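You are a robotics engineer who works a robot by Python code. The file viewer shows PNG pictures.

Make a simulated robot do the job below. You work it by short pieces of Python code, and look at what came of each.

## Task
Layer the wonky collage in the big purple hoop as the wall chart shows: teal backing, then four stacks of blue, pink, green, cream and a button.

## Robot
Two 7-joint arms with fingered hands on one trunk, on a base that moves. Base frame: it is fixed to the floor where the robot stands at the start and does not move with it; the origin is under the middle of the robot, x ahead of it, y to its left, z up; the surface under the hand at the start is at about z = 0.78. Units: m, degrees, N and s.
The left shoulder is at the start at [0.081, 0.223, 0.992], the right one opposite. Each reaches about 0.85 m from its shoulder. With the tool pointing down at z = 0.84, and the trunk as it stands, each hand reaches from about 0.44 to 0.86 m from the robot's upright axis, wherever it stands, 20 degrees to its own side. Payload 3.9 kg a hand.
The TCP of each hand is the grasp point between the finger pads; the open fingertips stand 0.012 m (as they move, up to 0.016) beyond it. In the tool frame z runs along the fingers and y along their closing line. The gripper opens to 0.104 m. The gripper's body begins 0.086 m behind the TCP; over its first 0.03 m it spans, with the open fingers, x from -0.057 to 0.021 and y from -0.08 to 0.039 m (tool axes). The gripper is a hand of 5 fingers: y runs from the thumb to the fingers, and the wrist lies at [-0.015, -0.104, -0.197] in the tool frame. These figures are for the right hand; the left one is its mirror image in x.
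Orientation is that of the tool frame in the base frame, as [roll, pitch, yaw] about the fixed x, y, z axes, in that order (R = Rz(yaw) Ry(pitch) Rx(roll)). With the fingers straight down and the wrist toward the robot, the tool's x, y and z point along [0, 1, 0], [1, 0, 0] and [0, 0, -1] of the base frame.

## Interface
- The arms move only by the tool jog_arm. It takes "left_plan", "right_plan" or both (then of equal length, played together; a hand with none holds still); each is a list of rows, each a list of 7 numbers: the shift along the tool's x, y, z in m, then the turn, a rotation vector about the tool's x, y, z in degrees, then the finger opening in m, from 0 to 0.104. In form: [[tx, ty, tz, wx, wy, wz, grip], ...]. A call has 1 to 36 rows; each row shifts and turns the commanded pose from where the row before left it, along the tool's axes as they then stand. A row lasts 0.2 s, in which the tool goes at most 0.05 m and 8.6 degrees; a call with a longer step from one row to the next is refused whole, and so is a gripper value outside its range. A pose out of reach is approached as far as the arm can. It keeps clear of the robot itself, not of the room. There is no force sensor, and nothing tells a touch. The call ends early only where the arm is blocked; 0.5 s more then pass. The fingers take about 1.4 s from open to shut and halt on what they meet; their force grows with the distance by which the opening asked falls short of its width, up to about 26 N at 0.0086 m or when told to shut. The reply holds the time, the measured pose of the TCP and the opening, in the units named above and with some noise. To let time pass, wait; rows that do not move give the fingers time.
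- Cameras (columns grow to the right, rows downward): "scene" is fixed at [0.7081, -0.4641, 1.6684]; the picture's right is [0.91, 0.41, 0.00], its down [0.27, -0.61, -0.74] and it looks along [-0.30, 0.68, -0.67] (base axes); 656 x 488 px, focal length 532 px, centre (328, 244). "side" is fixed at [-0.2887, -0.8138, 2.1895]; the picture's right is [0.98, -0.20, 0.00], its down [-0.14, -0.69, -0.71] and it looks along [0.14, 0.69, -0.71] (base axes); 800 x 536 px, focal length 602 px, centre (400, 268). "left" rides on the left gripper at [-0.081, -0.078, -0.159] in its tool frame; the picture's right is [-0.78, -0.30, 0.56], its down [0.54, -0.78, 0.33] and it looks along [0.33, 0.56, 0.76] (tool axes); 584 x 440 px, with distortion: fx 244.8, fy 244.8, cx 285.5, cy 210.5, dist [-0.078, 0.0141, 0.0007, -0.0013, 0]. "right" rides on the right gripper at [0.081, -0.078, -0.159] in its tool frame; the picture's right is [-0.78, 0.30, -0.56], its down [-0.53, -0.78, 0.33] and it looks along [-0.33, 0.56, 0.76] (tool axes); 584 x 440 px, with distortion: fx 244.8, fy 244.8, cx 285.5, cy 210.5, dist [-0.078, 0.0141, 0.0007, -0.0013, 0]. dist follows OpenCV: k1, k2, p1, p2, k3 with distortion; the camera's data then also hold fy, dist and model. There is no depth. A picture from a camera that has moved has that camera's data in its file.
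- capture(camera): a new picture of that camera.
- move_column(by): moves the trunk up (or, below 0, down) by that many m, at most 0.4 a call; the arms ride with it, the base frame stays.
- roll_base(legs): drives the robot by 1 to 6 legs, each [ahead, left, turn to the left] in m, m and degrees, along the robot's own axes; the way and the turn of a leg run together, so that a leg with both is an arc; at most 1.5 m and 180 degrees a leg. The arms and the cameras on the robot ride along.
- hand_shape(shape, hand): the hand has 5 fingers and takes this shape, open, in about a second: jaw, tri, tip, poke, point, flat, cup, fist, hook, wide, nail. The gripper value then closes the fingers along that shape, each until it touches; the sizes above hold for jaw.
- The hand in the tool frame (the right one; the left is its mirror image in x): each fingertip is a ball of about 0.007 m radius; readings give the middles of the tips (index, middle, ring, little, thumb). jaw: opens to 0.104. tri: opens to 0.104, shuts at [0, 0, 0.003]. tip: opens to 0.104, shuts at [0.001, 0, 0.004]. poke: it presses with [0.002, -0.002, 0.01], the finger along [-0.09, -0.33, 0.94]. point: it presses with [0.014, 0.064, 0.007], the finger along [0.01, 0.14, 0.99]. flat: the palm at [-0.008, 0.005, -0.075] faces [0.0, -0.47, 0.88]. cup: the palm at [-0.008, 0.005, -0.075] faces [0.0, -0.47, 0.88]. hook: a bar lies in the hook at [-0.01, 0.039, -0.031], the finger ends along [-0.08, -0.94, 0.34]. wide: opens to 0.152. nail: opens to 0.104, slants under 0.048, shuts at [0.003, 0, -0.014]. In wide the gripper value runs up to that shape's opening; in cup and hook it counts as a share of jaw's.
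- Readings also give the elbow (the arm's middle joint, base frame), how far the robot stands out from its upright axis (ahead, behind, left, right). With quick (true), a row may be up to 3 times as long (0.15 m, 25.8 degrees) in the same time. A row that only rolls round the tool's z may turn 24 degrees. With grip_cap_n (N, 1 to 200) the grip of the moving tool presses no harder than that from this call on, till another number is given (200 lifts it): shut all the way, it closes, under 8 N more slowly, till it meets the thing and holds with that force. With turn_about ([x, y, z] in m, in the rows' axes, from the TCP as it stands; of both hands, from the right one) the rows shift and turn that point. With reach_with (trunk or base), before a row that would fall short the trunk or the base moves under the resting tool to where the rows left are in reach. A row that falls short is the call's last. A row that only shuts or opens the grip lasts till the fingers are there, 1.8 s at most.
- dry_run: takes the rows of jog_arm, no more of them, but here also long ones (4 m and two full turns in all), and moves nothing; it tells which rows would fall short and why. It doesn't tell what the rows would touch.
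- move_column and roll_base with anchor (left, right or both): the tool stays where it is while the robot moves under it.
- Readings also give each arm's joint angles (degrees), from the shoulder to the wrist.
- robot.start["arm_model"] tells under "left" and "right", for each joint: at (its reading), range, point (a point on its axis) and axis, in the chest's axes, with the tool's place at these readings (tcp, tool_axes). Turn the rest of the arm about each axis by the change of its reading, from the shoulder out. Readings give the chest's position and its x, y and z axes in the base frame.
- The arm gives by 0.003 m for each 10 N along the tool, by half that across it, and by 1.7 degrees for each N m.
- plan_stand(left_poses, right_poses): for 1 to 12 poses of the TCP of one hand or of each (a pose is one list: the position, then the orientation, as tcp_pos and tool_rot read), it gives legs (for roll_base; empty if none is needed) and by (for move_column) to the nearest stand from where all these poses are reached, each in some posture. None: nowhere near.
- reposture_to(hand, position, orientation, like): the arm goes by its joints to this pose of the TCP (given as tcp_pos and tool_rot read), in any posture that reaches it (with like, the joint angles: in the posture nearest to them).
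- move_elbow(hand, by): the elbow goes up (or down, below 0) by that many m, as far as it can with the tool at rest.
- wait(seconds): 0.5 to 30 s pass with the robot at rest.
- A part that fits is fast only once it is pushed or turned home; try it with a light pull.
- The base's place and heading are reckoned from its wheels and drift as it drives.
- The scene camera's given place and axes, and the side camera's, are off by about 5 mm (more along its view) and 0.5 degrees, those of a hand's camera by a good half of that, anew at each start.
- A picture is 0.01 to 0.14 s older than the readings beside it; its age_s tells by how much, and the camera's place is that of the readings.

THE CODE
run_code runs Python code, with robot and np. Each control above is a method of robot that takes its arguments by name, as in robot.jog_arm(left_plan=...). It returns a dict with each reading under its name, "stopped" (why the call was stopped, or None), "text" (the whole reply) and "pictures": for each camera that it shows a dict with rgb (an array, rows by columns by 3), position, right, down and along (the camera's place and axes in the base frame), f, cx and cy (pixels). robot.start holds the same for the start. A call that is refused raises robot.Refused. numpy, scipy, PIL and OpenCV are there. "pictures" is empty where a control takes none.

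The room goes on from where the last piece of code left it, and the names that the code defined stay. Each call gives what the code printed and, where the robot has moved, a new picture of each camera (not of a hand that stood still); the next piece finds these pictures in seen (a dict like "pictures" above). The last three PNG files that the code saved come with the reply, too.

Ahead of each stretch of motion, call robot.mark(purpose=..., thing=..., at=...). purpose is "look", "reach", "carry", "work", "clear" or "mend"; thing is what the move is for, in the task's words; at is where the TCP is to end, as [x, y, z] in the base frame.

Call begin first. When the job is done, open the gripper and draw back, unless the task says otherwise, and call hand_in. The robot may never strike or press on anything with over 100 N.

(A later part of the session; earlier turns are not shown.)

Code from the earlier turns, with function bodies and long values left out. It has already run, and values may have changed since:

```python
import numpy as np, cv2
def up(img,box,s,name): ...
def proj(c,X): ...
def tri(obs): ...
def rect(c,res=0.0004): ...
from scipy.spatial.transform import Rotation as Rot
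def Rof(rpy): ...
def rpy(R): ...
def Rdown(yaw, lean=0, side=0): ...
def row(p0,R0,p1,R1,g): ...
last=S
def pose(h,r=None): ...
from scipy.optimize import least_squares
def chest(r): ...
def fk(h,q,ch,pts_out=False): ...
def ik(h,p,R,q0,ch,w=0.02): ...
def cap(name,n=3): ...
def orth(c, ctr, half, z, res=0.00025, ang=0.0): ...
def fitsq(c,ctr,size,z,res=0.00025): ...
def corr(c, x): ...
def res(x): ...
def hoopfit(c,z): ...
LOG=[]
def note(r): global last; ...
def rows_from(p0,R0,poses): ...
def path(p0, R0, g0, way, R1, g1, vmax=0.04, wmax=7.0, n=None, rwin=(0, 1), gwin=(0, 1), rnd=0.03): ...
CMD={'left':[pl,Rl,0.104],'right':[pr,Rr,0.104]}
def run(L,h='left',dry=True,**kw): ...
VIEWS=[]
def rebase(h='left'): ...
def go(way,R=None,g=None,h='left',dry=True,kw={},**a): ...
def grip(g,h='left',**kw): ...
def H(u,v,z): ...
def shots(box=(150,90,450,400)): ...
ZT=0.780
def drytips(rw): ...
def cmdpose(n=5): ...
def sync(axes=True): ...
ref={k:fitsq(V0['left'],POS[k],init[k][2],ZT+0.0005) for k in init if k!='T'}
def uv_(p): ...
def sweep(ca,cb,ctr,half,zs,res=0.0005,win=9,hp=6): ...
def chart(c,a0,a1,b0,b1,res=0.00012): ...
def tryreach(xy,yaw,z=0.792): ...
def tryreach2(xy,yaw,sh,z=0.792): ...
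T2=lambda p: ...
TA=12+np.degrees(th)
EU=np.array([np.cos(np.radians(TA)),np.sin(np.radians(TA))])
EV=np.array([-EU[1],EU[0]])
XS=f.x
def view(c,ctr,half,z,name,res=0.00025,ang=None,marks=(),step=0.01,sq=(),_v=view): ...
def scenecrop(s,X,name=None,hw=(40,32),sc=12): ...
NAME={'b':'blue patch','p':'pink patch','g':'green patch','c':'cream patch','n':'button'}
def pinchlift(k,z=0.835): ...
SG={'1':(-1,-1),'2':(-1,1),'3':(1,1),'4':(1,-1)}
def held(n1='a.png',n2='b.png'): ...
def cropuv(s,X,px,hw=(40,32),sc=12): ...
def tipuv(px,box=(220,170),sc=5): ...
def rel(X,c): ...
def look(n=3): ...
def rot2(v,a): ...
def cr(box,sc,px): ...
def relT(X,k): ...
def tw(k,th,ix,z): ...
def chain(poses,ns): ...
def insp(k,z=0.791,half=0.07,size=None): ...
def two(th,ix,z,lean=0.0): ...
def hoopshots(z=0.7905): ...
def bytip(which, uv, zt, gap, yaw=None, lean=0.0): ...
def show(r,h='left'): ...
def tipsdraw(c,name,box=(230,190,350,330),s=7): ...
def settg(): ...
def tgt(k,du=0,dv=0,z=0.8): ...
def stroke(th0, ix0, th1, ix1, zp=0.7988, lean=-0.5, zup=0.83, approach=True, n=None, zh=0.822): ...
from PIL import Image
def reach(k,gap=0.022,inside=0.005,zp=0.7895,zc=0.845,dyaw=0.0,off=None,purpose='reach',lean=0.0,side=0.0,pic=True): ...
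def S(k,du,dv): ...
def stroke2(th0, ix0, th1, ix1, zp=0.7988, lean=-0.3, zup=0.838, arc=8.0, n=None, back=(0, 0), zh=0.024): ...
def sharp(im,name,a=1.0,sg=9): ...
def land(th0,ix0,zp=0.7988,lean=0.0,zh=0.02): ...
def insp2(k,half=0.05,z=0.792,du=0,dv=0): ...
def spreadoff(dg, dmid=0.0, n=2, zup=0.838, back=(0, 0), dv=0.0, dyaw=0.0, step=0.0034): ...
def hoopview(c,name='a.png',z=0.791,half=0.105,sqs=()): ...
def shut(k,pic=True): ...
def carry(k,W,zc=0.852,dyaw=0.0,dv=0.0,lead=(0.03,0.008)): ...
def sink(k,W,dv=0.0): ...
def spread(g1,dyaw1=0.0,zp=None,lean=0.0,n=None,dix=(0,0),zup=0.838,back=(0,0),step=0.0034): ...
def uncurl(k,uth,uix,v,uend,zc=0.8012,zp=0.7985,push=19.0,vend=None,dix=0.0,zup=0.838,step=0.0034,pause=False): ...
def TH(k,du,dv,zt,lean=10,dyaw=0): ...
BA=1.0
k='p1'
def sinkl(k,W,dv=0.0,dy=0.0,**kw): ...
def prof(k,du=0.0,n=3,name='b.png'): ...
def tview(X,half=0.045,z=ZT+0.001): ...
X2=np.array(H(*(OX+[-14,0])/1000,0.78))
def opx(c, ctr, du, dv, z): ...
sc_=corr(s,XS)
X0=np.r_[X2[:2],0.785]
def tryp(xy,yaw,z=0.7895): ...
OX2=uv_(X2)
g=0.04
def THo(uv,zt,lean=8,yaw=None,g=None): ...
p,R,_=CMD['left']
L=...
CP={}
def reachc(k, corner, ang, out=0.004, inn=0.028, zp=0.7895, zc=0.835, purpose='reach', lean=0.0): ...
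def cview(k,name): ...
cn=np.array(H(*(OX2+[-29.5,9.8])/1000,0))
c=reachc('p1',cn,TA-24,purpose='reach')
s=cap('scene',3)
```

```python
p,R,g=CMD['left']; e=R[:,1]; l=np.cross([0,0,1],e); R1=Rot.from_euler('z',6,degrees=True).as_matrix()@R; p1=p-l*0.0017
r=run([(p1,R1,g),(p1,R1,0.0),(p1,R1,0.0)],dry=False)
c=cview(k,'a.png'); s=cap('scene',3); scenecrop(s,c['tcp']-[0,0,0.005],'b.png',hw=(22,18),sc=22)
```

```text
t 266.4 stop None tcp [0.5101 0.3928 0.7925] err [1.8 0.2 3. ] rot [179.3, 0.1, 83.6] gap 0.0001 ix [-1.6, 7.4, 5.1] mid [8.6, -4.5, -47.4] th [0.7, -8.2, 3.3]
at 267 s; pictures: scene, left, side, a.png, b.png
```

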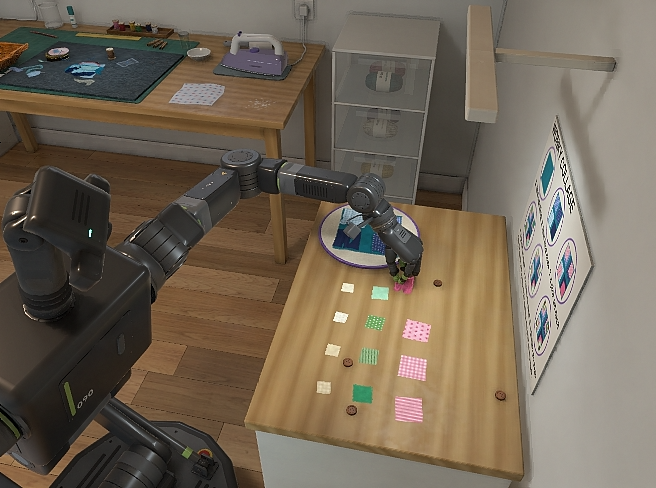

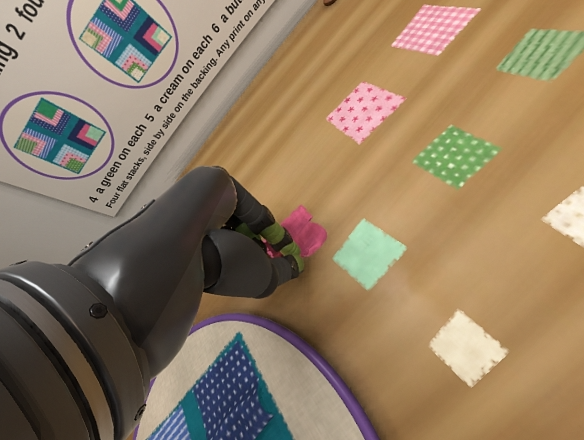

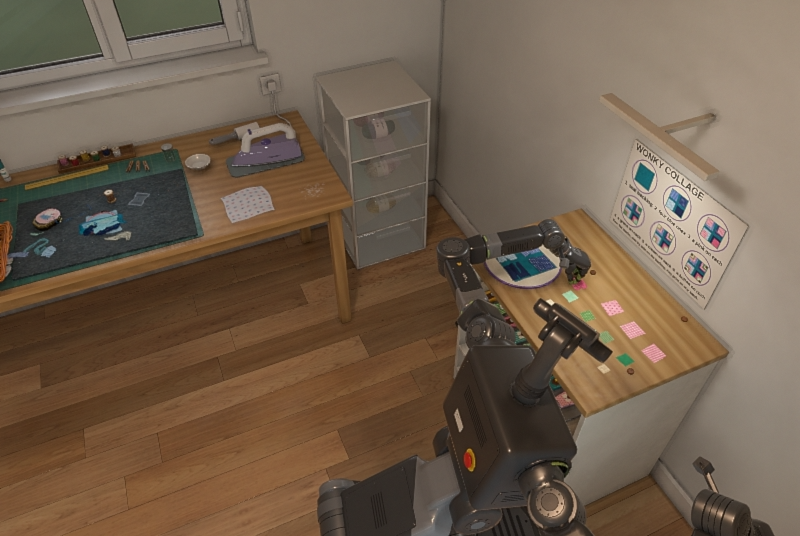

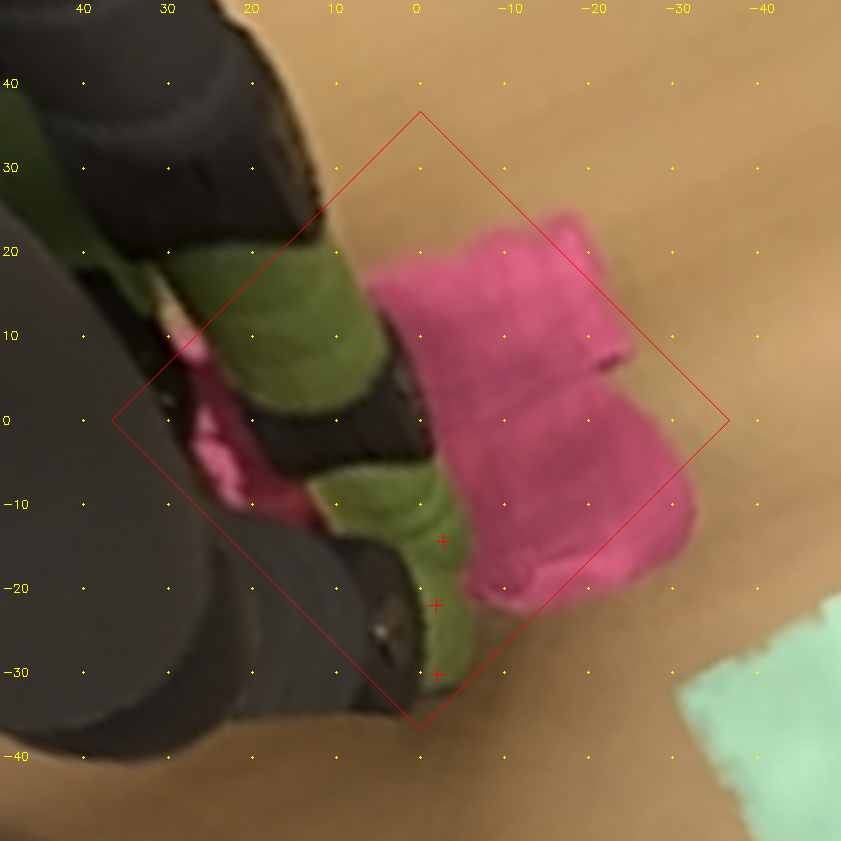

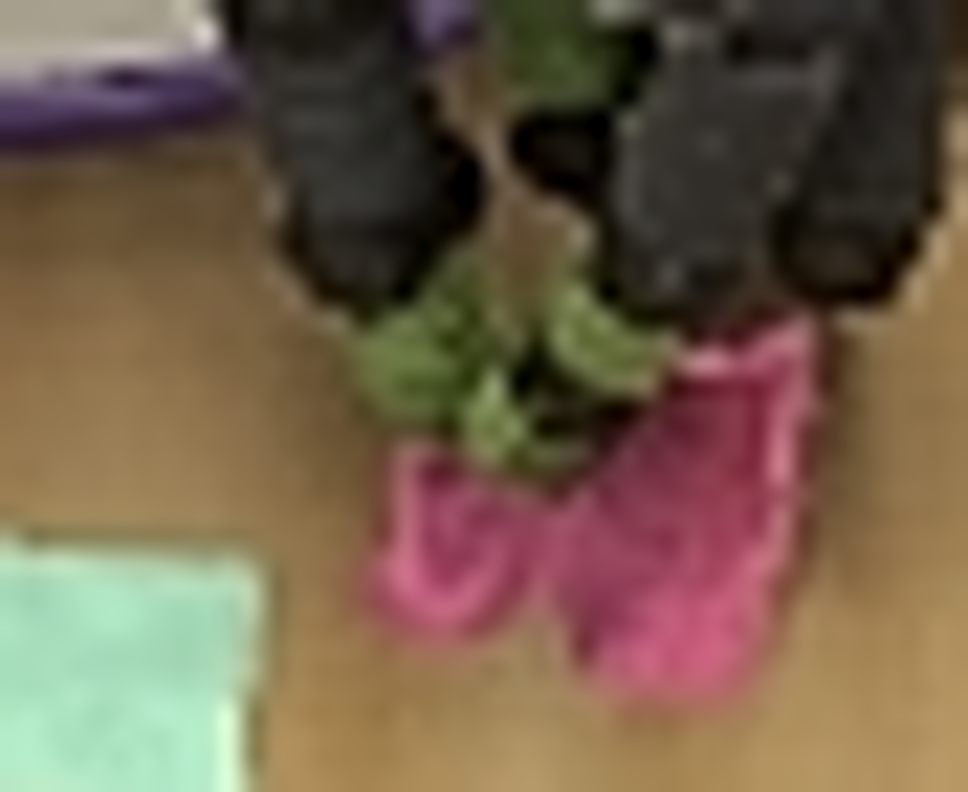

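```python
p,R,g=CMD['left']; k='p1'
robot.mark(purpose='carry',thing=NAME['p'],at=[float(v) for v in tgt(k,-0.013,0.013,0.806)])
RD=Rdown(90+TA+BA-45); e=R[:,1]
r=go([p+e*0.012+[0,0,0.035],p+[-0.01,0.01,0.078],tgt(k,0.03,-0.03,0.868),tgt(k,0.02,-0.02,0.862)],RD,0.0,rwin=(0.25,0.9),vmax=0.042)
def hang(k):
    c=look(1); tipsdraw(c,'a.png',box=(230,160,400,330),s=5); s=cap('scene',2); scenecrop(s,c['tcp']-[0,0,0.028],'b.png',hw=(24,22),sc=19)
    sd=cap('side',2); uv=proj(sd,c['tcp']-[0,0,0.028]).round().astype(int); up(sd['rgb'],(uv[0]-22,uv[1]-18,uv[0]+18,uv[1]+20),22,'c.png'); return c,s
c,s=hang(k)
```

```text
t 268.9 stop None tcp [0.3656 0.4498 0.8617] err [-1.5 -1.1 -0.3] rot [-179.9, -0.2, 57.7] gap 0.0001 ix [-3.5, -7.2, 0.5] mid [8.8, -1.5, -53.4] th [6.7, 4.1, 0.4]
at 272 s; pictures: scene, left, side, a.png, b.png, c.png
```

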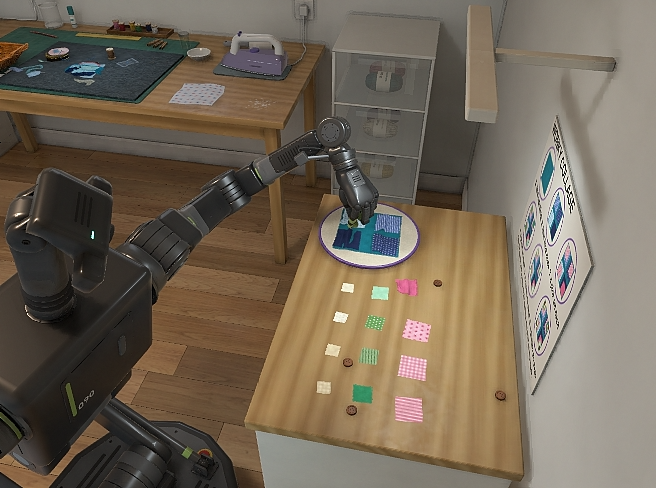

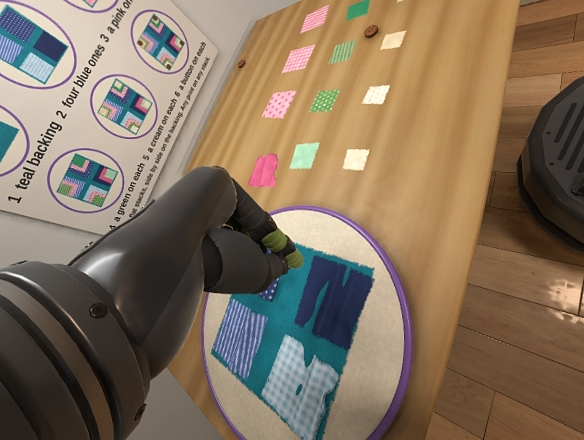

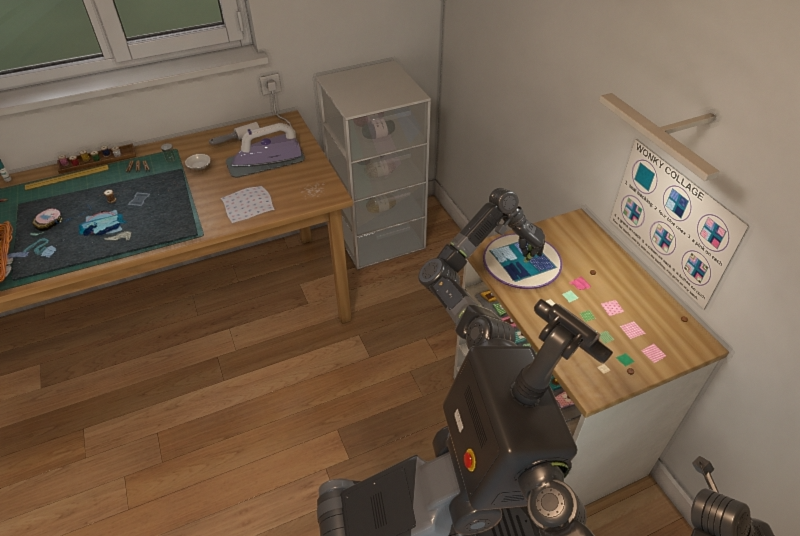

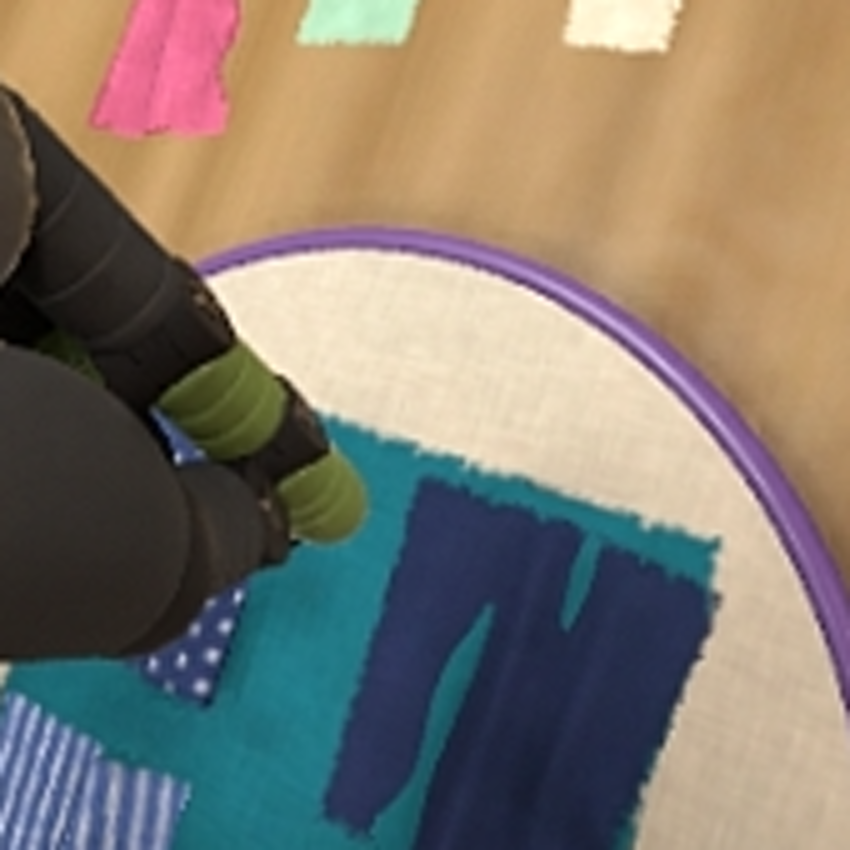

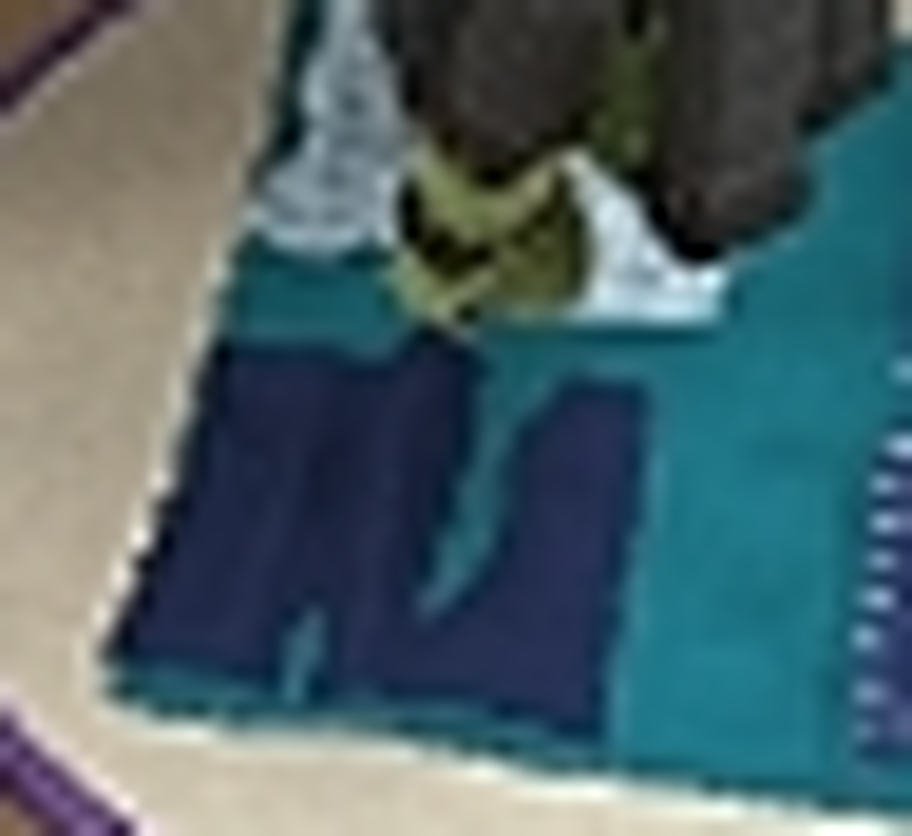

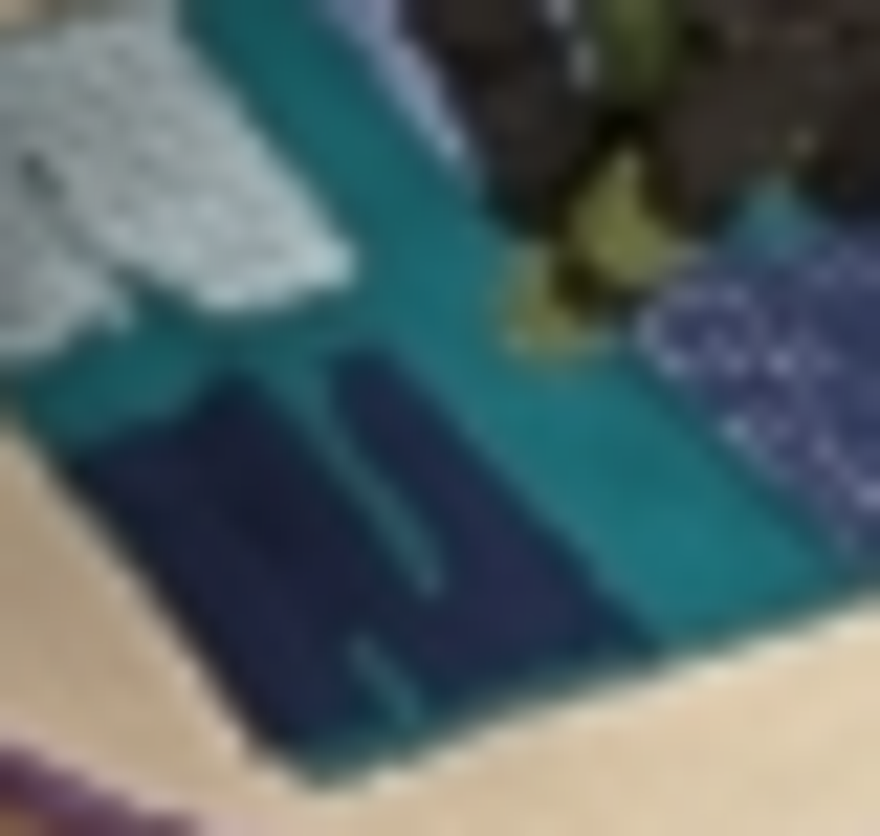

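```python
c=look(6); s=cap('scene',8)
view(c,X2,0.05,ZT+0.001,'a.png',res=0.05/440); view(corr(s,XS),X2,0.05,ZT+0.001,'b.png',res=0.05/440)
hoopview(c,'c.png',z=0.792)
```

```text
at 281 s; pictures: a.png, b.png, c.png
```

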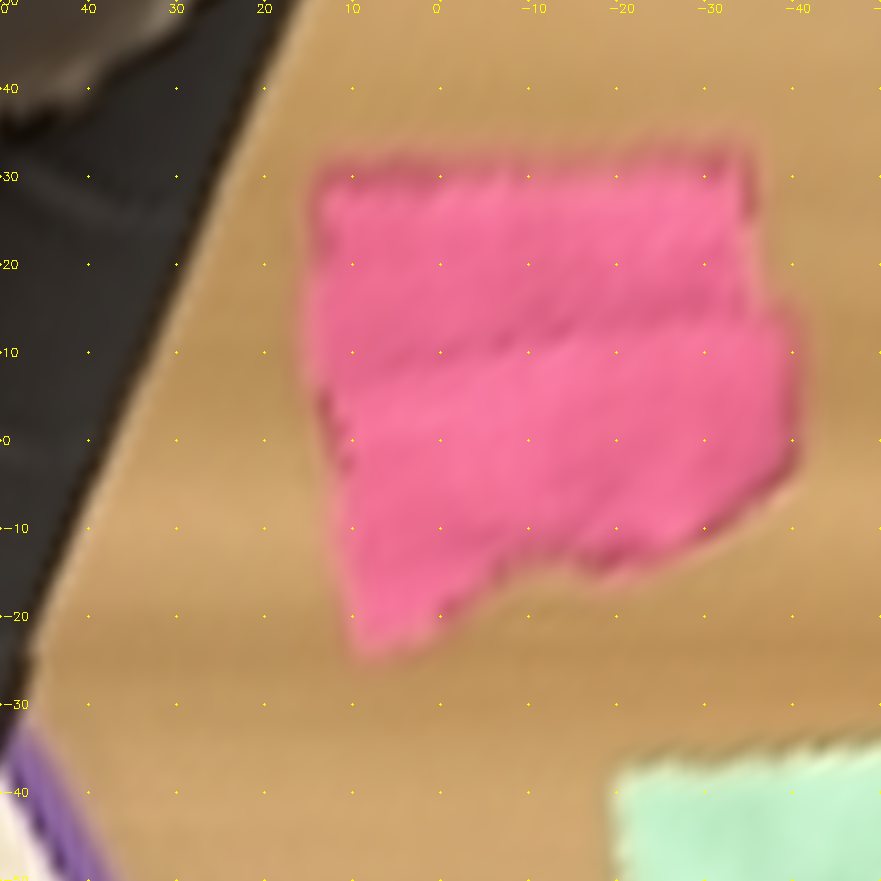

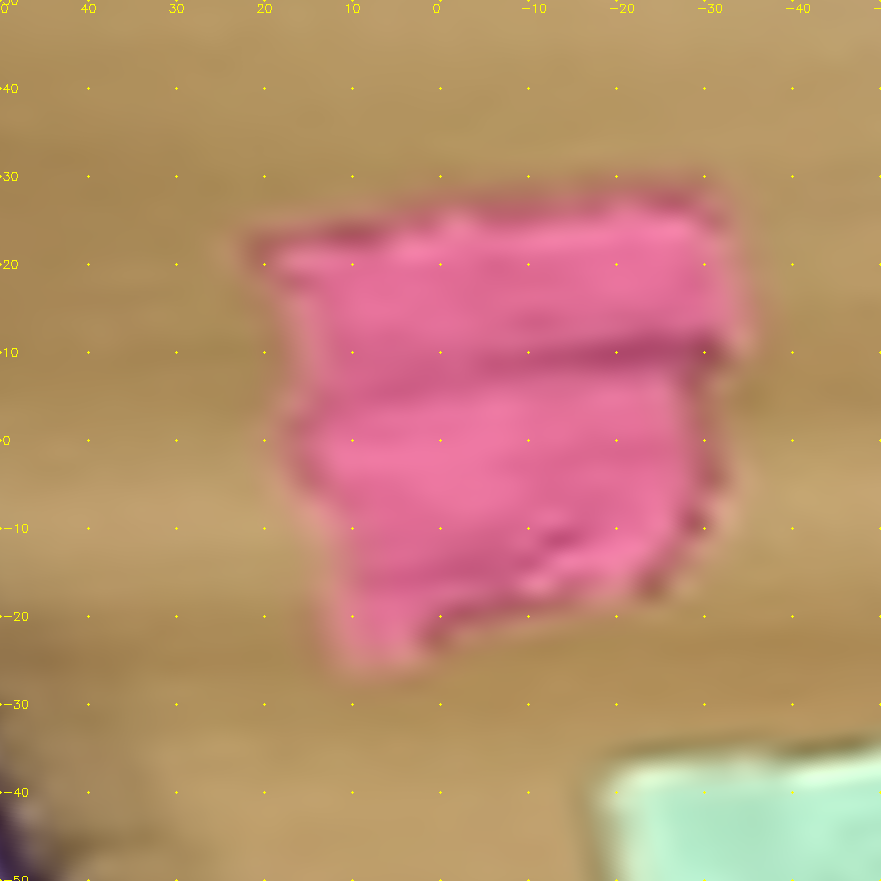

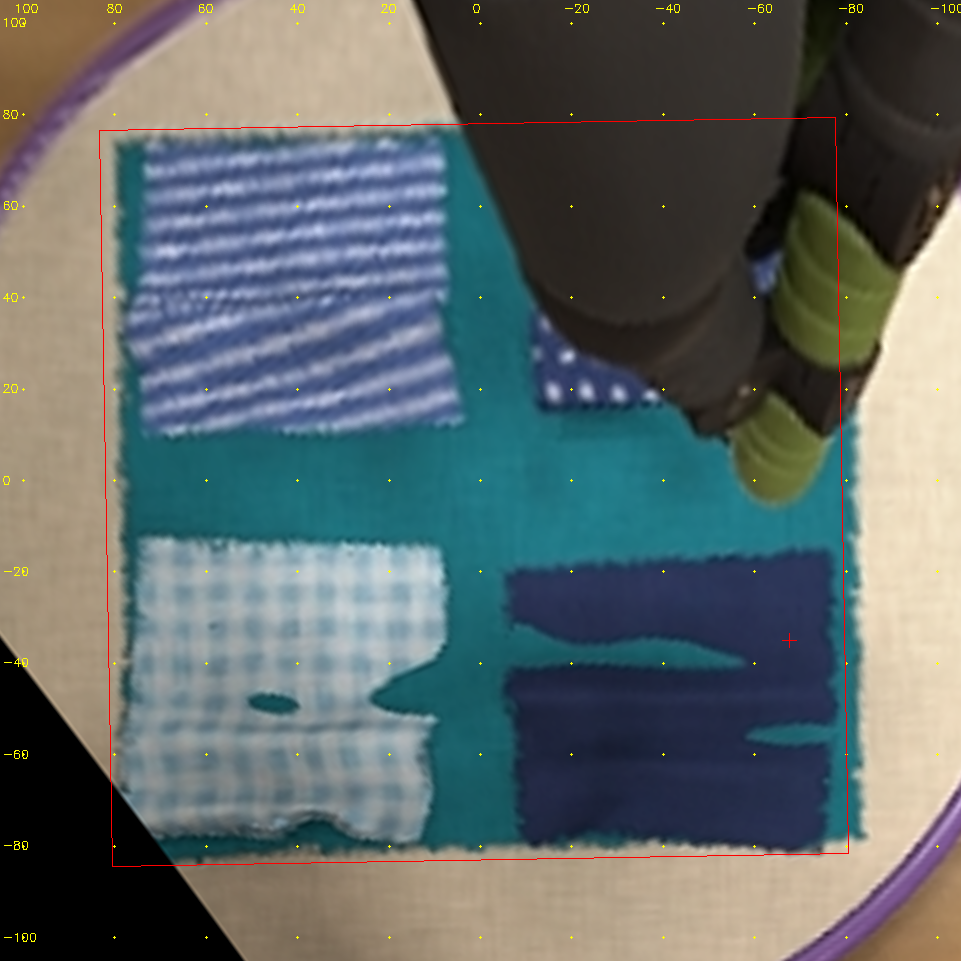

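```python
def fitedges(c,x0,z=None,rng=0.005,dbg=False):
    z=ZT+0.0005 if z is None else z; x=np.array(x0,float); sz=x[3]
    im=c['rgb'].astype(np.float32)+2
    def samp(P):
        uv=proj(c,np.concatenate([P,np.full(P.shape[:-1]+(1,),z)],-1)).astype(np.float32)
        return cv2.remap(im,uv[...,0],uv[...,1],cv2.INTER_LINEAR,borderValue=(1,1,1))
    for it in range(2):
        t=np.linspace(0,2*np.pi,200); ring=samp((x[:2]+(sz*0.71+0.008)*np.c_[np.cos(t),np.sin(t)])[None])[0]
        ok=(ring[:,0]>ring[:,1]*1.1)&(ring[:,1]>ring[:,2]*1.2)&(ring.sum(1)>150); b=np.median(ring[ok]/np.linalg.norm(ring[ok],axis=1,keepdims=True),0); b/=np.linalg.norm(b)
        pts=[]; S_=np.linspace(-rng,rng,41)
        for j in range(4):
            a=np.radians(x[2]+90*j); n=np.array([np.cos(a),np.sin(a)]); tg=np.array([-n[1],n[0]])
            for w in np.linspace(-0.38,0.38,9):
                W_=np.linspace(-0.045,0.045,7)*sz+w*sz
                P=x[:2]+(sz/2+S_)[None,:,None]*n+W_[:,None,None]*tg; f=samp(P); m=f.mean(0)
                d=np.linalg.norm(m-(m@b)[:,None]*b,axis=1); nm=np.linalg.norm(m,axis=1)
                din=np.median(d[:12]); dout=np.median(d[-8:])
                if dout/nm[-8:].mean()>0.045 or din/nm[:12].mean()<0.075 or nm.min()<75: continue
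                i=np.where(d>(din+dout)/2)[0].max()
                if i>=38: continue
                s_=S_[i]+(S_[1]-S_[0])*(d[i]-(din+dout)/2)/(d[i]-d[i+1])
                pts.append((j,*(x[:2]+(sz/2+s_)*n+w*sz*tg)))
        pts=np.array(pts)
        def res(q):
            a=np.radians(q[2]+90*pts[:,0]); return np.r_[((pts[:,1]-q[0])*np.cos(a)+(pts[:,2]-q[1])*np.sin(a)-q[3]/2)*1000,(q[3]-sz)*3000]
        o_=least_squares(res,x,loss='cauchy',f_scale=0.6,x_scale=[1e-3,1e-3,1,1e-3]); x=o_.x; rng=0.004
    if dbg: print('edges',np.bincount(pts[:,0].astype(int),minlength=4),'rms',np.round(np.median(np.abs(o_.fun)),2),'d',np.round((x-np.array(x0))*[1000,1000,1,1000],1))
    return x
for kk in ['p2','p3','g1','g2','c1','c2']:
    for v_ in VIEWS[-3:-1]:
        try: print(kk,end=' '); fitedges(v_,ref[kk],dbg=True)
        except Exception as ex: print('fail',ex)
```

```text
p2 edges [9 9 9 9] rms 0.35 d [1.2 0.2 0.1 0.1]
p2 edges [0 9 9 9] rms 0.28 d [ 0.5 -0.2 -0.1 -0.1]
p3 edges [9 9 9 9] rms 0.29 d [ 0.9  0.4 -0.1 -0.8]
p3 edges [6 9 9 9] rms 0.24 d [ 0.5  0.1 -0.6 -0.1]
g1 edges [9 9 9 9] rms 0.46 d [ 0.4  0.2 -0.1  0.2]
g1 edges [9 7 9 8] rms 0.39 d [ 0.9  0.1 -1.4  0.1]
g2 edges [9 9 9 9] rms 0.34 d [ 0.7  0.   0.  -0. ]
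g2 edges [9 5 9 9] rms 0.31 d [0.8 0.  0.1 0.1]
c1 edges [9 9 9 9] rms 0.2 d [0.5 0.1 0.4 0. ]
c1 edges [9 9 9 9] rms 0.16 d [ 1.   0.1  0.  -0. ]
c2 edges [8 7 0 0] rms 0.15 d [ 1.4  0.  -2.2 -0. ]
c2 edges [9 9 9 9] rms 0.24 d [ 1.3  0.1 -0.2  0. ]
at 281 s; pictures: none, as the robot has not moved
```

```python
import time
from PIL import Image
s=robot.capture(camera='scene')['pictures']['scene']
Image.fromarray(s['rgb']).resize((1312,976),Image.LANCZOS).save('a.png')
c=robot.capture(camera='left')['pictures']['left']
Image.fromarray(c['rgb']).resize((1168,880),Image.LANCZOS).save('b.png')
```

```text
at 285 s; pictures: a.png, b.png
```

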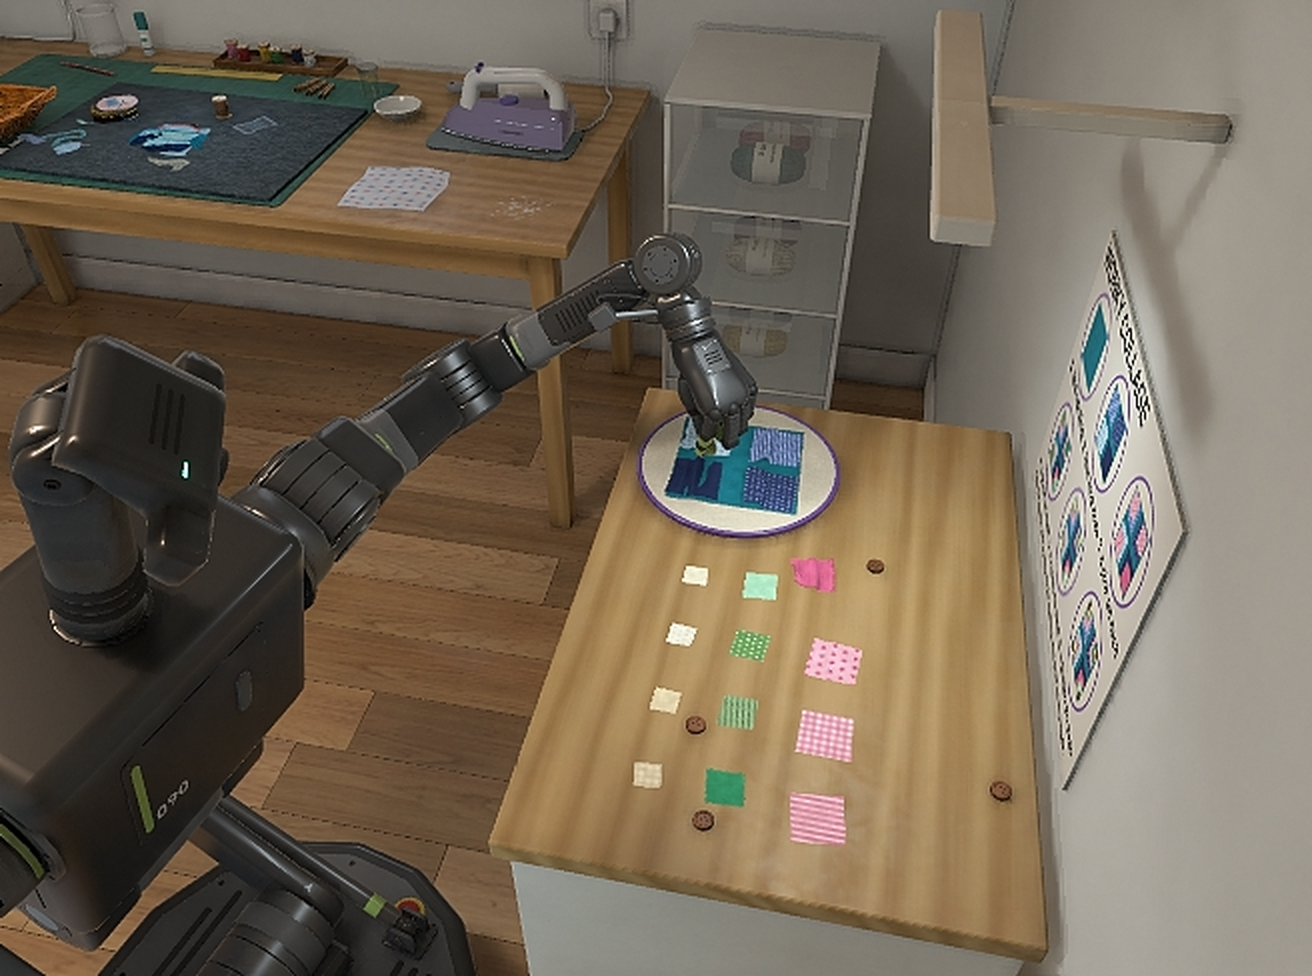

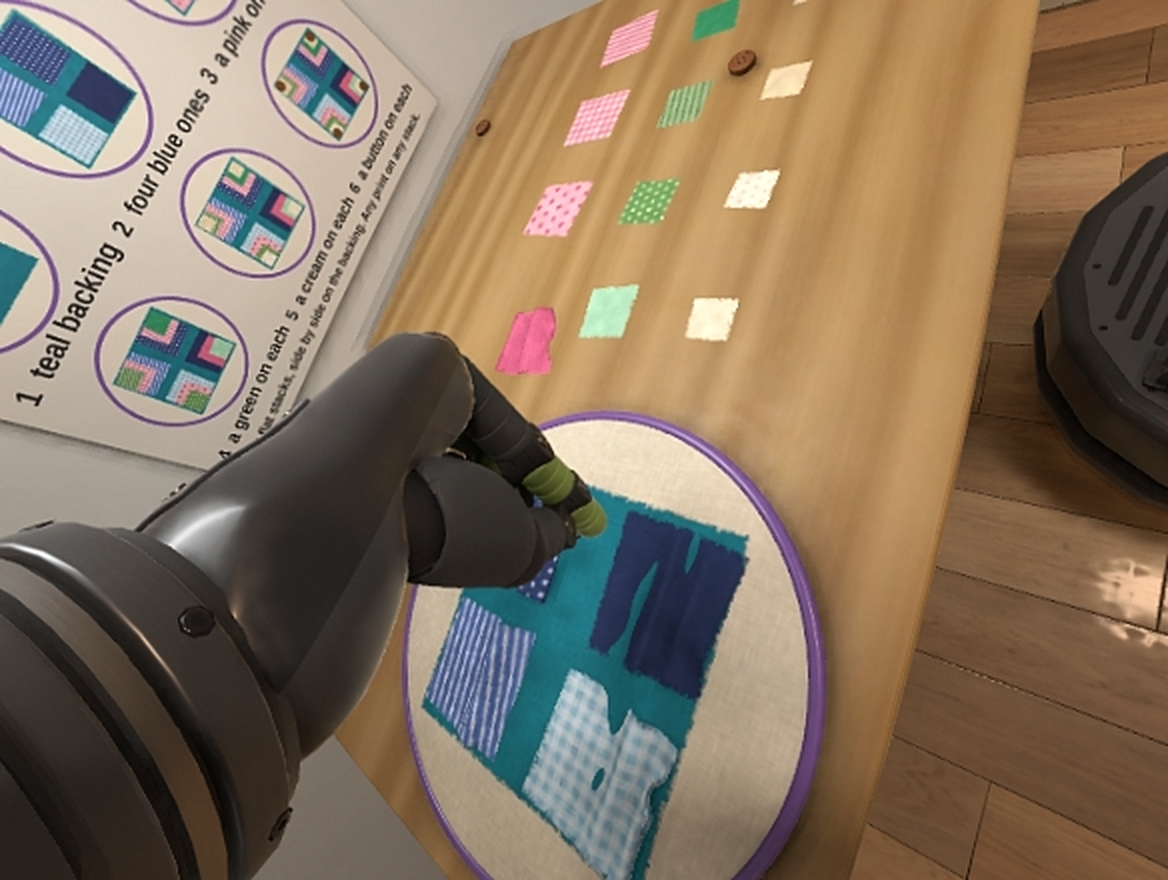

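```python
print(len(LOG), len(VIEWS))
for i,r in enumerate(LOG):
    try:
        t=np.array(r['left_fingertips'])
        print(i,round(r['time'],1),r.get('left_shape'),np.round(r['left_tcp_pos'],4),'rot',np.round(r['left_tool_rot'],0),'gap',r['left_finger_gap'],'ix',np.round(t[0]*1000,1),'th',np.round(t[4]*1000,1))
    except Exception as e: print(i,'ERR',e)
print(LOG[-1]['text'])
```

```text
0.4674 0.8121] rot [180.  -0.  60.] gap 0.0116 ix [-7.4 11.6  4.4] th [ -0.3 -12.6   3.7]
40 76.8 tri [0.2948 0.465  0.8013] rot [180.  -0.  60.] gap 0.0117 ix [-7.4 11.6  4.5] th [  1.5 -13.    2.7]
41 78.0 tri [0.2952 0.4649 0.8013] rot [-180.   -0.   60.] gap 0.0001 ix [-9.   2.1  4.5] th [-0.1 -9.2  3.6]
42 82.7 tri [0.3462 0.4778 0.8673] rot [-180.    0.  100.] gap 0.0001 ix [-9.6  2.3  3.8] th [-0.5 -2.6  1.9]
43 89.5 tip [0.346  0.4778 0.8672] rot [-180.    0.  100.] gap 0.0953 ix [-1.5 54.9  4.5] th [  0.3 -56.5   3. ]
44 92.6 tip [0.298 0.464 0.816] rot [180.   0.  56.] gap 0.0198 ix [-1.5 15.6  4.2] th [ -0.2 -17.2   3.1]
45 93.7 tip [0.3003 0.46   0.8002] rot [180.   0.  56.] gap 0.0191 ix [-1.4  8.4  2. ] th [-0.6 -9.8  0.7]
46 95.5 tip [0.3005 0.4611 0.8238] rot [180.   0.  56.] gap 0.0105 ix [-2.   7.3  2.5] th [-1.1 -7.5  1.5]
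47 104.0 tip [0.3631 0.4794 0.8576] rot [-180.   -0.  101.] gap 0.0105 ix [-2.   7.3  2.5] th [ 0.5 -7.2  1.1]
48 106.9 tip [0.3432 0.4775 0.8149] rot [180.   0.  99.] gap 0.0105 ix [-2.   7.3  2.5] th [ 0.5 -7.2  1.1]
49 108.0 tip [0.3472 0.481  0.8003] rot [180.   0.  99.] gap 0.0105 ix [-2.   7.3  2.5] th [ 0.5 -7.2  1.1]
50 110.0 tip [0.3419 0.4802 0.8285] rot [180.   0.  99.] gap 0.0318 ix [-1.  22.9  3.8] th [ -0.4 -22.5   3. ]
51 113.2 tip [0.3583 0.5057 0.8446] rot [-180.    0.  102.] gap 0.0642 ix [-0.4 39.4  4.3] th [  0.1 -41.1   2.9]
52 116.7 tip [0.6788 0.287  0.7921] rot [-180.    0.   96.] gap 0.0177 ix [-1.4 15.6  3.7] th [ -0.5 -17.2   2.7]
53 117.7 tip [0.6791 0.2872 0.7924] rot [180.   0.  96.] gap 0.0 ix [-1.8  0.5  3.2] th [-0.3 -7.3  3.4]
54 119.6 tip [0.6778 0.2874 0.8447] rot [-180.   -0.   96.] gap 0.0 ix [-1.6  3.4  3.6] th [ 1.7 -4.8  2.9]
55 126.5 tip [0.6837 0.2882 0.7929] rot [180.  -0.  91.] gap 0.0217 ix [-0.5 17.3  3.7] th [  0.1 -19.6   2.3]
56 127.5 tip [0.6839 0.2879 0.7932] rot [180.  -0.  91.] gap 0.0014 ix [-0.6  8.2  4.3] th [-0.9 -9.8  3.2]
57 132.4 tip [0.3705 0.5704 0.8422] rot [180.   0. 101.] gap 0.0 ix [-0.9  6.2  5.6] th [ 0.  -7.   3.3]
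58 134.6 tip [0.3364 0.5642 0.803 ] rot [180.   0. 101.] gap 0.0 ix [-0.9  6.2  5.6] th [ 1.5 -7.2  3.7]
59 136.2 tip [0.337  0.5649 0.8026] rot [180.   0. 113.] gap 0.0 ix [-0.9  6.2  5.6] th [ 1.5 -7.2  3.7]
60 138.6 tip [0.3246 0.5627 0.8382] rot [-180.    0.  101.] gap 0.0242 ix [-0.1 18.7  4.3] th [  0.2 -20.    3.2]
61 142.6 tip [0.3247 0.5625 0.838 ] rot [-180.    0.  101.] gap 0.0258 ix [-0.1 18.7  4.3] th [  0.5 -20.8   2.5]
62 145.9 tip [0.3351 0.5616 0.8383] rot [-180.    0.  101.] gap 0.0354 ix [ 0.  24.7  3.6] th [  0.2 -26.7   3.8]
63 147.4 tip [0.33   0.56   0.8012] rot [180.  -0. 101.] gap 0.0195 ix [-1.4 13.5  2.3] th [ -0.5 -14.6   2.2]
64 149.1 tip [0.331  0.5616 0.8385] rot [180.   0. 101.] gap 0.033 ix [ 0.3 25.4  3.9] th [ -0.1 -25.8   2.6]
65 153.2 tip [0.7036 0.1872 0.7929] rot [180.  -0. 101.] gap 0.0215 ix [-0.3 17.1  4. ] th [  0.  -19.4   3.3]
66 154.2 tip [0.7052 0.1859 0.7934] rot [180.  -0. 101.] gap 0.0001 ix [-1.1  8.4  5.1] th [ 0.3 -9.1  3.4]
67 160.2 tip [0.4092 0.5742 0.8118] rot [-180.    0.  102.] gap 0.0001 ix [-2.2  6.4  5. ] th [ 0.1 -6.8  3.9]
68 172.7 tip [0.4132 0.5746 0.8027] rot [180.   0. 123.] gap 0.0001 ix [-0.8  5.3  5.1] th [ 0.8 -6.9  4.5]
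69 174.5 tip [0.4062 0.5737 0.8382] rot [180.   0. 117.] gap 0.0346 ix [ 0.2 25.5  4.2] th [ -0.6 -25.5   2.4]
70 178.9 tip [0.7247 0.0901 0.7932] rot [180.  -0. 108.] gap 0.02 ix [-0.4 18.3  3.7] th [  0.6 -19.2   3.7]
71 179.9 tip [0.725  0.0904 0.7931] rot [180.   0. 108.] gap 0.0 ix [-0.7  6.1  4.6] th [-0.3 -9.   2.9]
72 183.8 tip [0.4669 0.5016 0.8415] rot [180.   0. 117.] gap 0.0 ix [-1.8  4.5  4.1] th [-0.2 -7.   3.6]
73 196.7 tip [0.4328 0.4897 0.8009] rot [180.  -0. 105.] gap 0.0 ix [-1.8  4.5  4.1] th [-0.2 -7.   3.6]
74 198.6 tip [0.4289 0.4904 0.8376] rot [180.  -0. 104.] gap 0.0366 ix [-0.3 25.4  4.6] th [  0.5 -24.9   3. ]
75 200.6 tip [0.4437 0.4921 0.801 ] rot [180.   0. 102.] gap 0.0123 ix [-0.6 10.3  2.8] th [ -0.4 -12.5   1.6]
76 202.3 tip [0.4528 0.4941 0.8028] rot [180.  -0. 102.] gap 0.018 ix [ 0.3 15.6  4.5] th [  0.6 -17.3   2.7]
77 204.2 tip [0.4365 0.4912 0.8372] rot [180.  -0. 102.] gap 0.0487 ix [ 0.5 31.3  3.7] th [  0.1 -31.9   2.2]
78 207.1 tip [0.4749 0.4934 0.8183] rot [170.   0. 102.] gap 0.0489 ix [ 0.5 31.3  3.7] th [ -0.5 -33.3   2.8]
79 210.4 tip [0.4519 0.4951 0.8068] rot [170.  -0. 105.] gap 0.0487 ix [ 0.5 31.3  3.7] th [  0.5 -32.    2.2]
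80 212.9 tip [0.4405 0.4907 0.8027] rot [-179.   -0.  102.] gap 0.0242 ix [ 0.1 18.1  4. ] th [ -0.1 -20.4   3.2]
81 214.3 tip [0.4313 0.4907 0.8373] rot [-179.    0.  102.] gap 0.0388 ix [ 0.  27.3  4. ] th [  0.2 -26.6   2.3]
82 216.3 tip [0.4514 0.4938 0.8043] rot [174.  -0. 102.] gap 0.0373 ix [ 0.2 25.3  4. ] th [  1.6 -25.7   3.5]
83 218.4 tip [0.5653 0.3643 0.7927] rot [180.   0. 105.] gap 0.0218 ix [ 0.4 16.8  4.1] th [  0.2 -17.4   3. ]
84 219.3 tip [0.565  0.3621 0.7928] rot [180.   0. 105.] gap 0.0 ix [-0.4  7.1  3.3] th [  1.1 -10.4   4.4]
85 222.3 tip [0.3587 0.4702 0.8325] rot [180.   0. 103.] gap 0.0 ix [-2.2  4.5  4.3] th [ 1.5 -7.7  3.1]
86 229.7 tip [0.342  0.4676 0.8162] rot [-160.    0.  101.] gap 0.0 ix [-2.2  4.5  4.3] th [ 0.9 -6.9  3.5]
87 238.2 tip [0.3437 0.4658 0.8108] rot [-164.   -0.  101.] gap 0.0 ix [-2.2  4.5  4.3] th [ 0.9 -6.9  3.5]
88 240.7 tip [0.545  0.3848 0.8297] rot [-180.    0.  102.] gap 0.0 ix [-2.2  4.5  4.3] th [ 0.9 -6.9  3.5]
89 244.4 tip [0.5449 0.3848 0.8297] rot [-180.    0.  102.] gap 0.0317 ix [-0.3 23.6  3.6] th [  0.2 -23.2   3.8]
90 246.1 tip [0.5388 0.3958 0.7912] rot [-179.    0.  107.] gap 0.0056 ix [-1.4  7.   2.9] th [-0.7 -6.   1.9]
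91 247.3 tip [0.5394 0.3952 0.7924] rot [-179.    0.  107.] gap 0.0168 ix [-0.9 13.1  3.9] th [ -0.2 -18.    3.6]
92 250.6 tip [0.5357 0.3947 0.7905] rot [-180.    0.  106.] gap 0.025 ix [-0.7 12.7  2. ] th [ -1.1 -11.    1. ]
93 252.3 tip [0.5342 0.3961 0.8142] rot [-179.    0.  106.] gap 0.0423 ix [ 0.4 28.8  4. ] th [  0.1 -28.7   2.7]
94 255.6 tip [0.5363 0.3979 0.7922] rot [-180.    0.  104.] gap 0.0055 ix [-0.3  9.6  4.2] th [ -1.2 -11.8   3. ]
95 256.9 tip [0.5244 0.3934 0.7922] rot [-180.    0.  105.] gap 0.0365 ix [ 0.1 24.6  2.9] th [  0.  -23.8   3.2]
96 258.6 tip [0.5473 0.4084 0.7972] rot [172.   0. 106.] gap 0.0411 ix [ 0.1 27.7  4.1] th [  1.  -26.5   2.4]
97 260.6 tip [0.549  0.4095 0.7975] rot [172.  -0. 106.] gap 0.041 ix [ 0.1 27.7  4.1] th [ -0.7 -28.2   2.6]
98 263.0 tip [0.5273 0.3958 0.8213] rot [172.   0. 106.] gap 0.0399 ix [ 0.1 27.7  4.1] th [ -0.7 -28.2   2.6]
99 265.3 tip [0.5093 0.3941 0.792 ] rot [180.   0.  78.] gap 0.0164 ix [-0.1 14.9  4. ] th [  1.4 -16.5   2.6]
100 266.4 tip [0.5101 0.3928 0.7925] rot [179.   0.  84.] gap 0.0001 ix [-1.6  7.4  5.1] th [ 0.7 -8.2  3.3]
101 268.9 tip [0.3656 0.4498 0.8617] rot [-180.   -0.   58.] gap 0.0001 ix [-3.5 -7.2  0.5] th [6.7 4.1 0.4]
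time: 268.9
left_tcp_pos: [0.3656, 0.4498, 0.8617]
left_tool_rot: [-179.9, -0.2, 57.7]
left_finger_gap: 0.0001
left_shape: tip
left_fingertips: [[-0.0035, -0.0072, 0.0005], [0.0088, -0.0015, -0.0534], [0.0259, -0.0052, -0.0629], [0.0358, -0.0058, -0.0677], [0.0067, 0.0041, 0.0004]]
left_joint angles: [-20.0, 68.3, 71.1, 88.4, 98.9, -99.2, -47.0]
left_elbow: [0.0586, 0.3884, 0.9015]
right_tcp_pos: [0.4082, -0.5109, 1.0004]
right_tool_rot: [179.9, -0.2, 80.0]
right_finger_gap: 0.1037
right_shape: jaw
right_fingertips: [[0.0059, 0.0578, 0.0028], [-0.0113, 0.0587, 0.0031], [-0.028, 0.0593, -0.0002], [-0.0427, 0.0577, -0.0191], [0.0, -0.0588, 0.0023]]
right_joint angles: [131.0, 85.8, -69.0, 128.3, -88.1, 103.0, -130.0]
right_elbow: [0.1433, -0.6985, 1.0184]
left joints allow a turn about the tool's z of: [50.0, -120.0]
trunk travel left (down, up): [-0.127, 0.264]
robot x, y, heading: [0.0285, -0.1483, 0.0]
stands out: [0.452, 0.44, 0.724, 0.616]
chest position: [0.0724, -0.1476, 1.0042]
chest axes: [[0.969, -0.0038, -0.2471], [0.0037, 1.0, -0.0007], [0.2471, -0.0002, 0.969]]
at 285 s; pictures: none, as the robot has not moved
```

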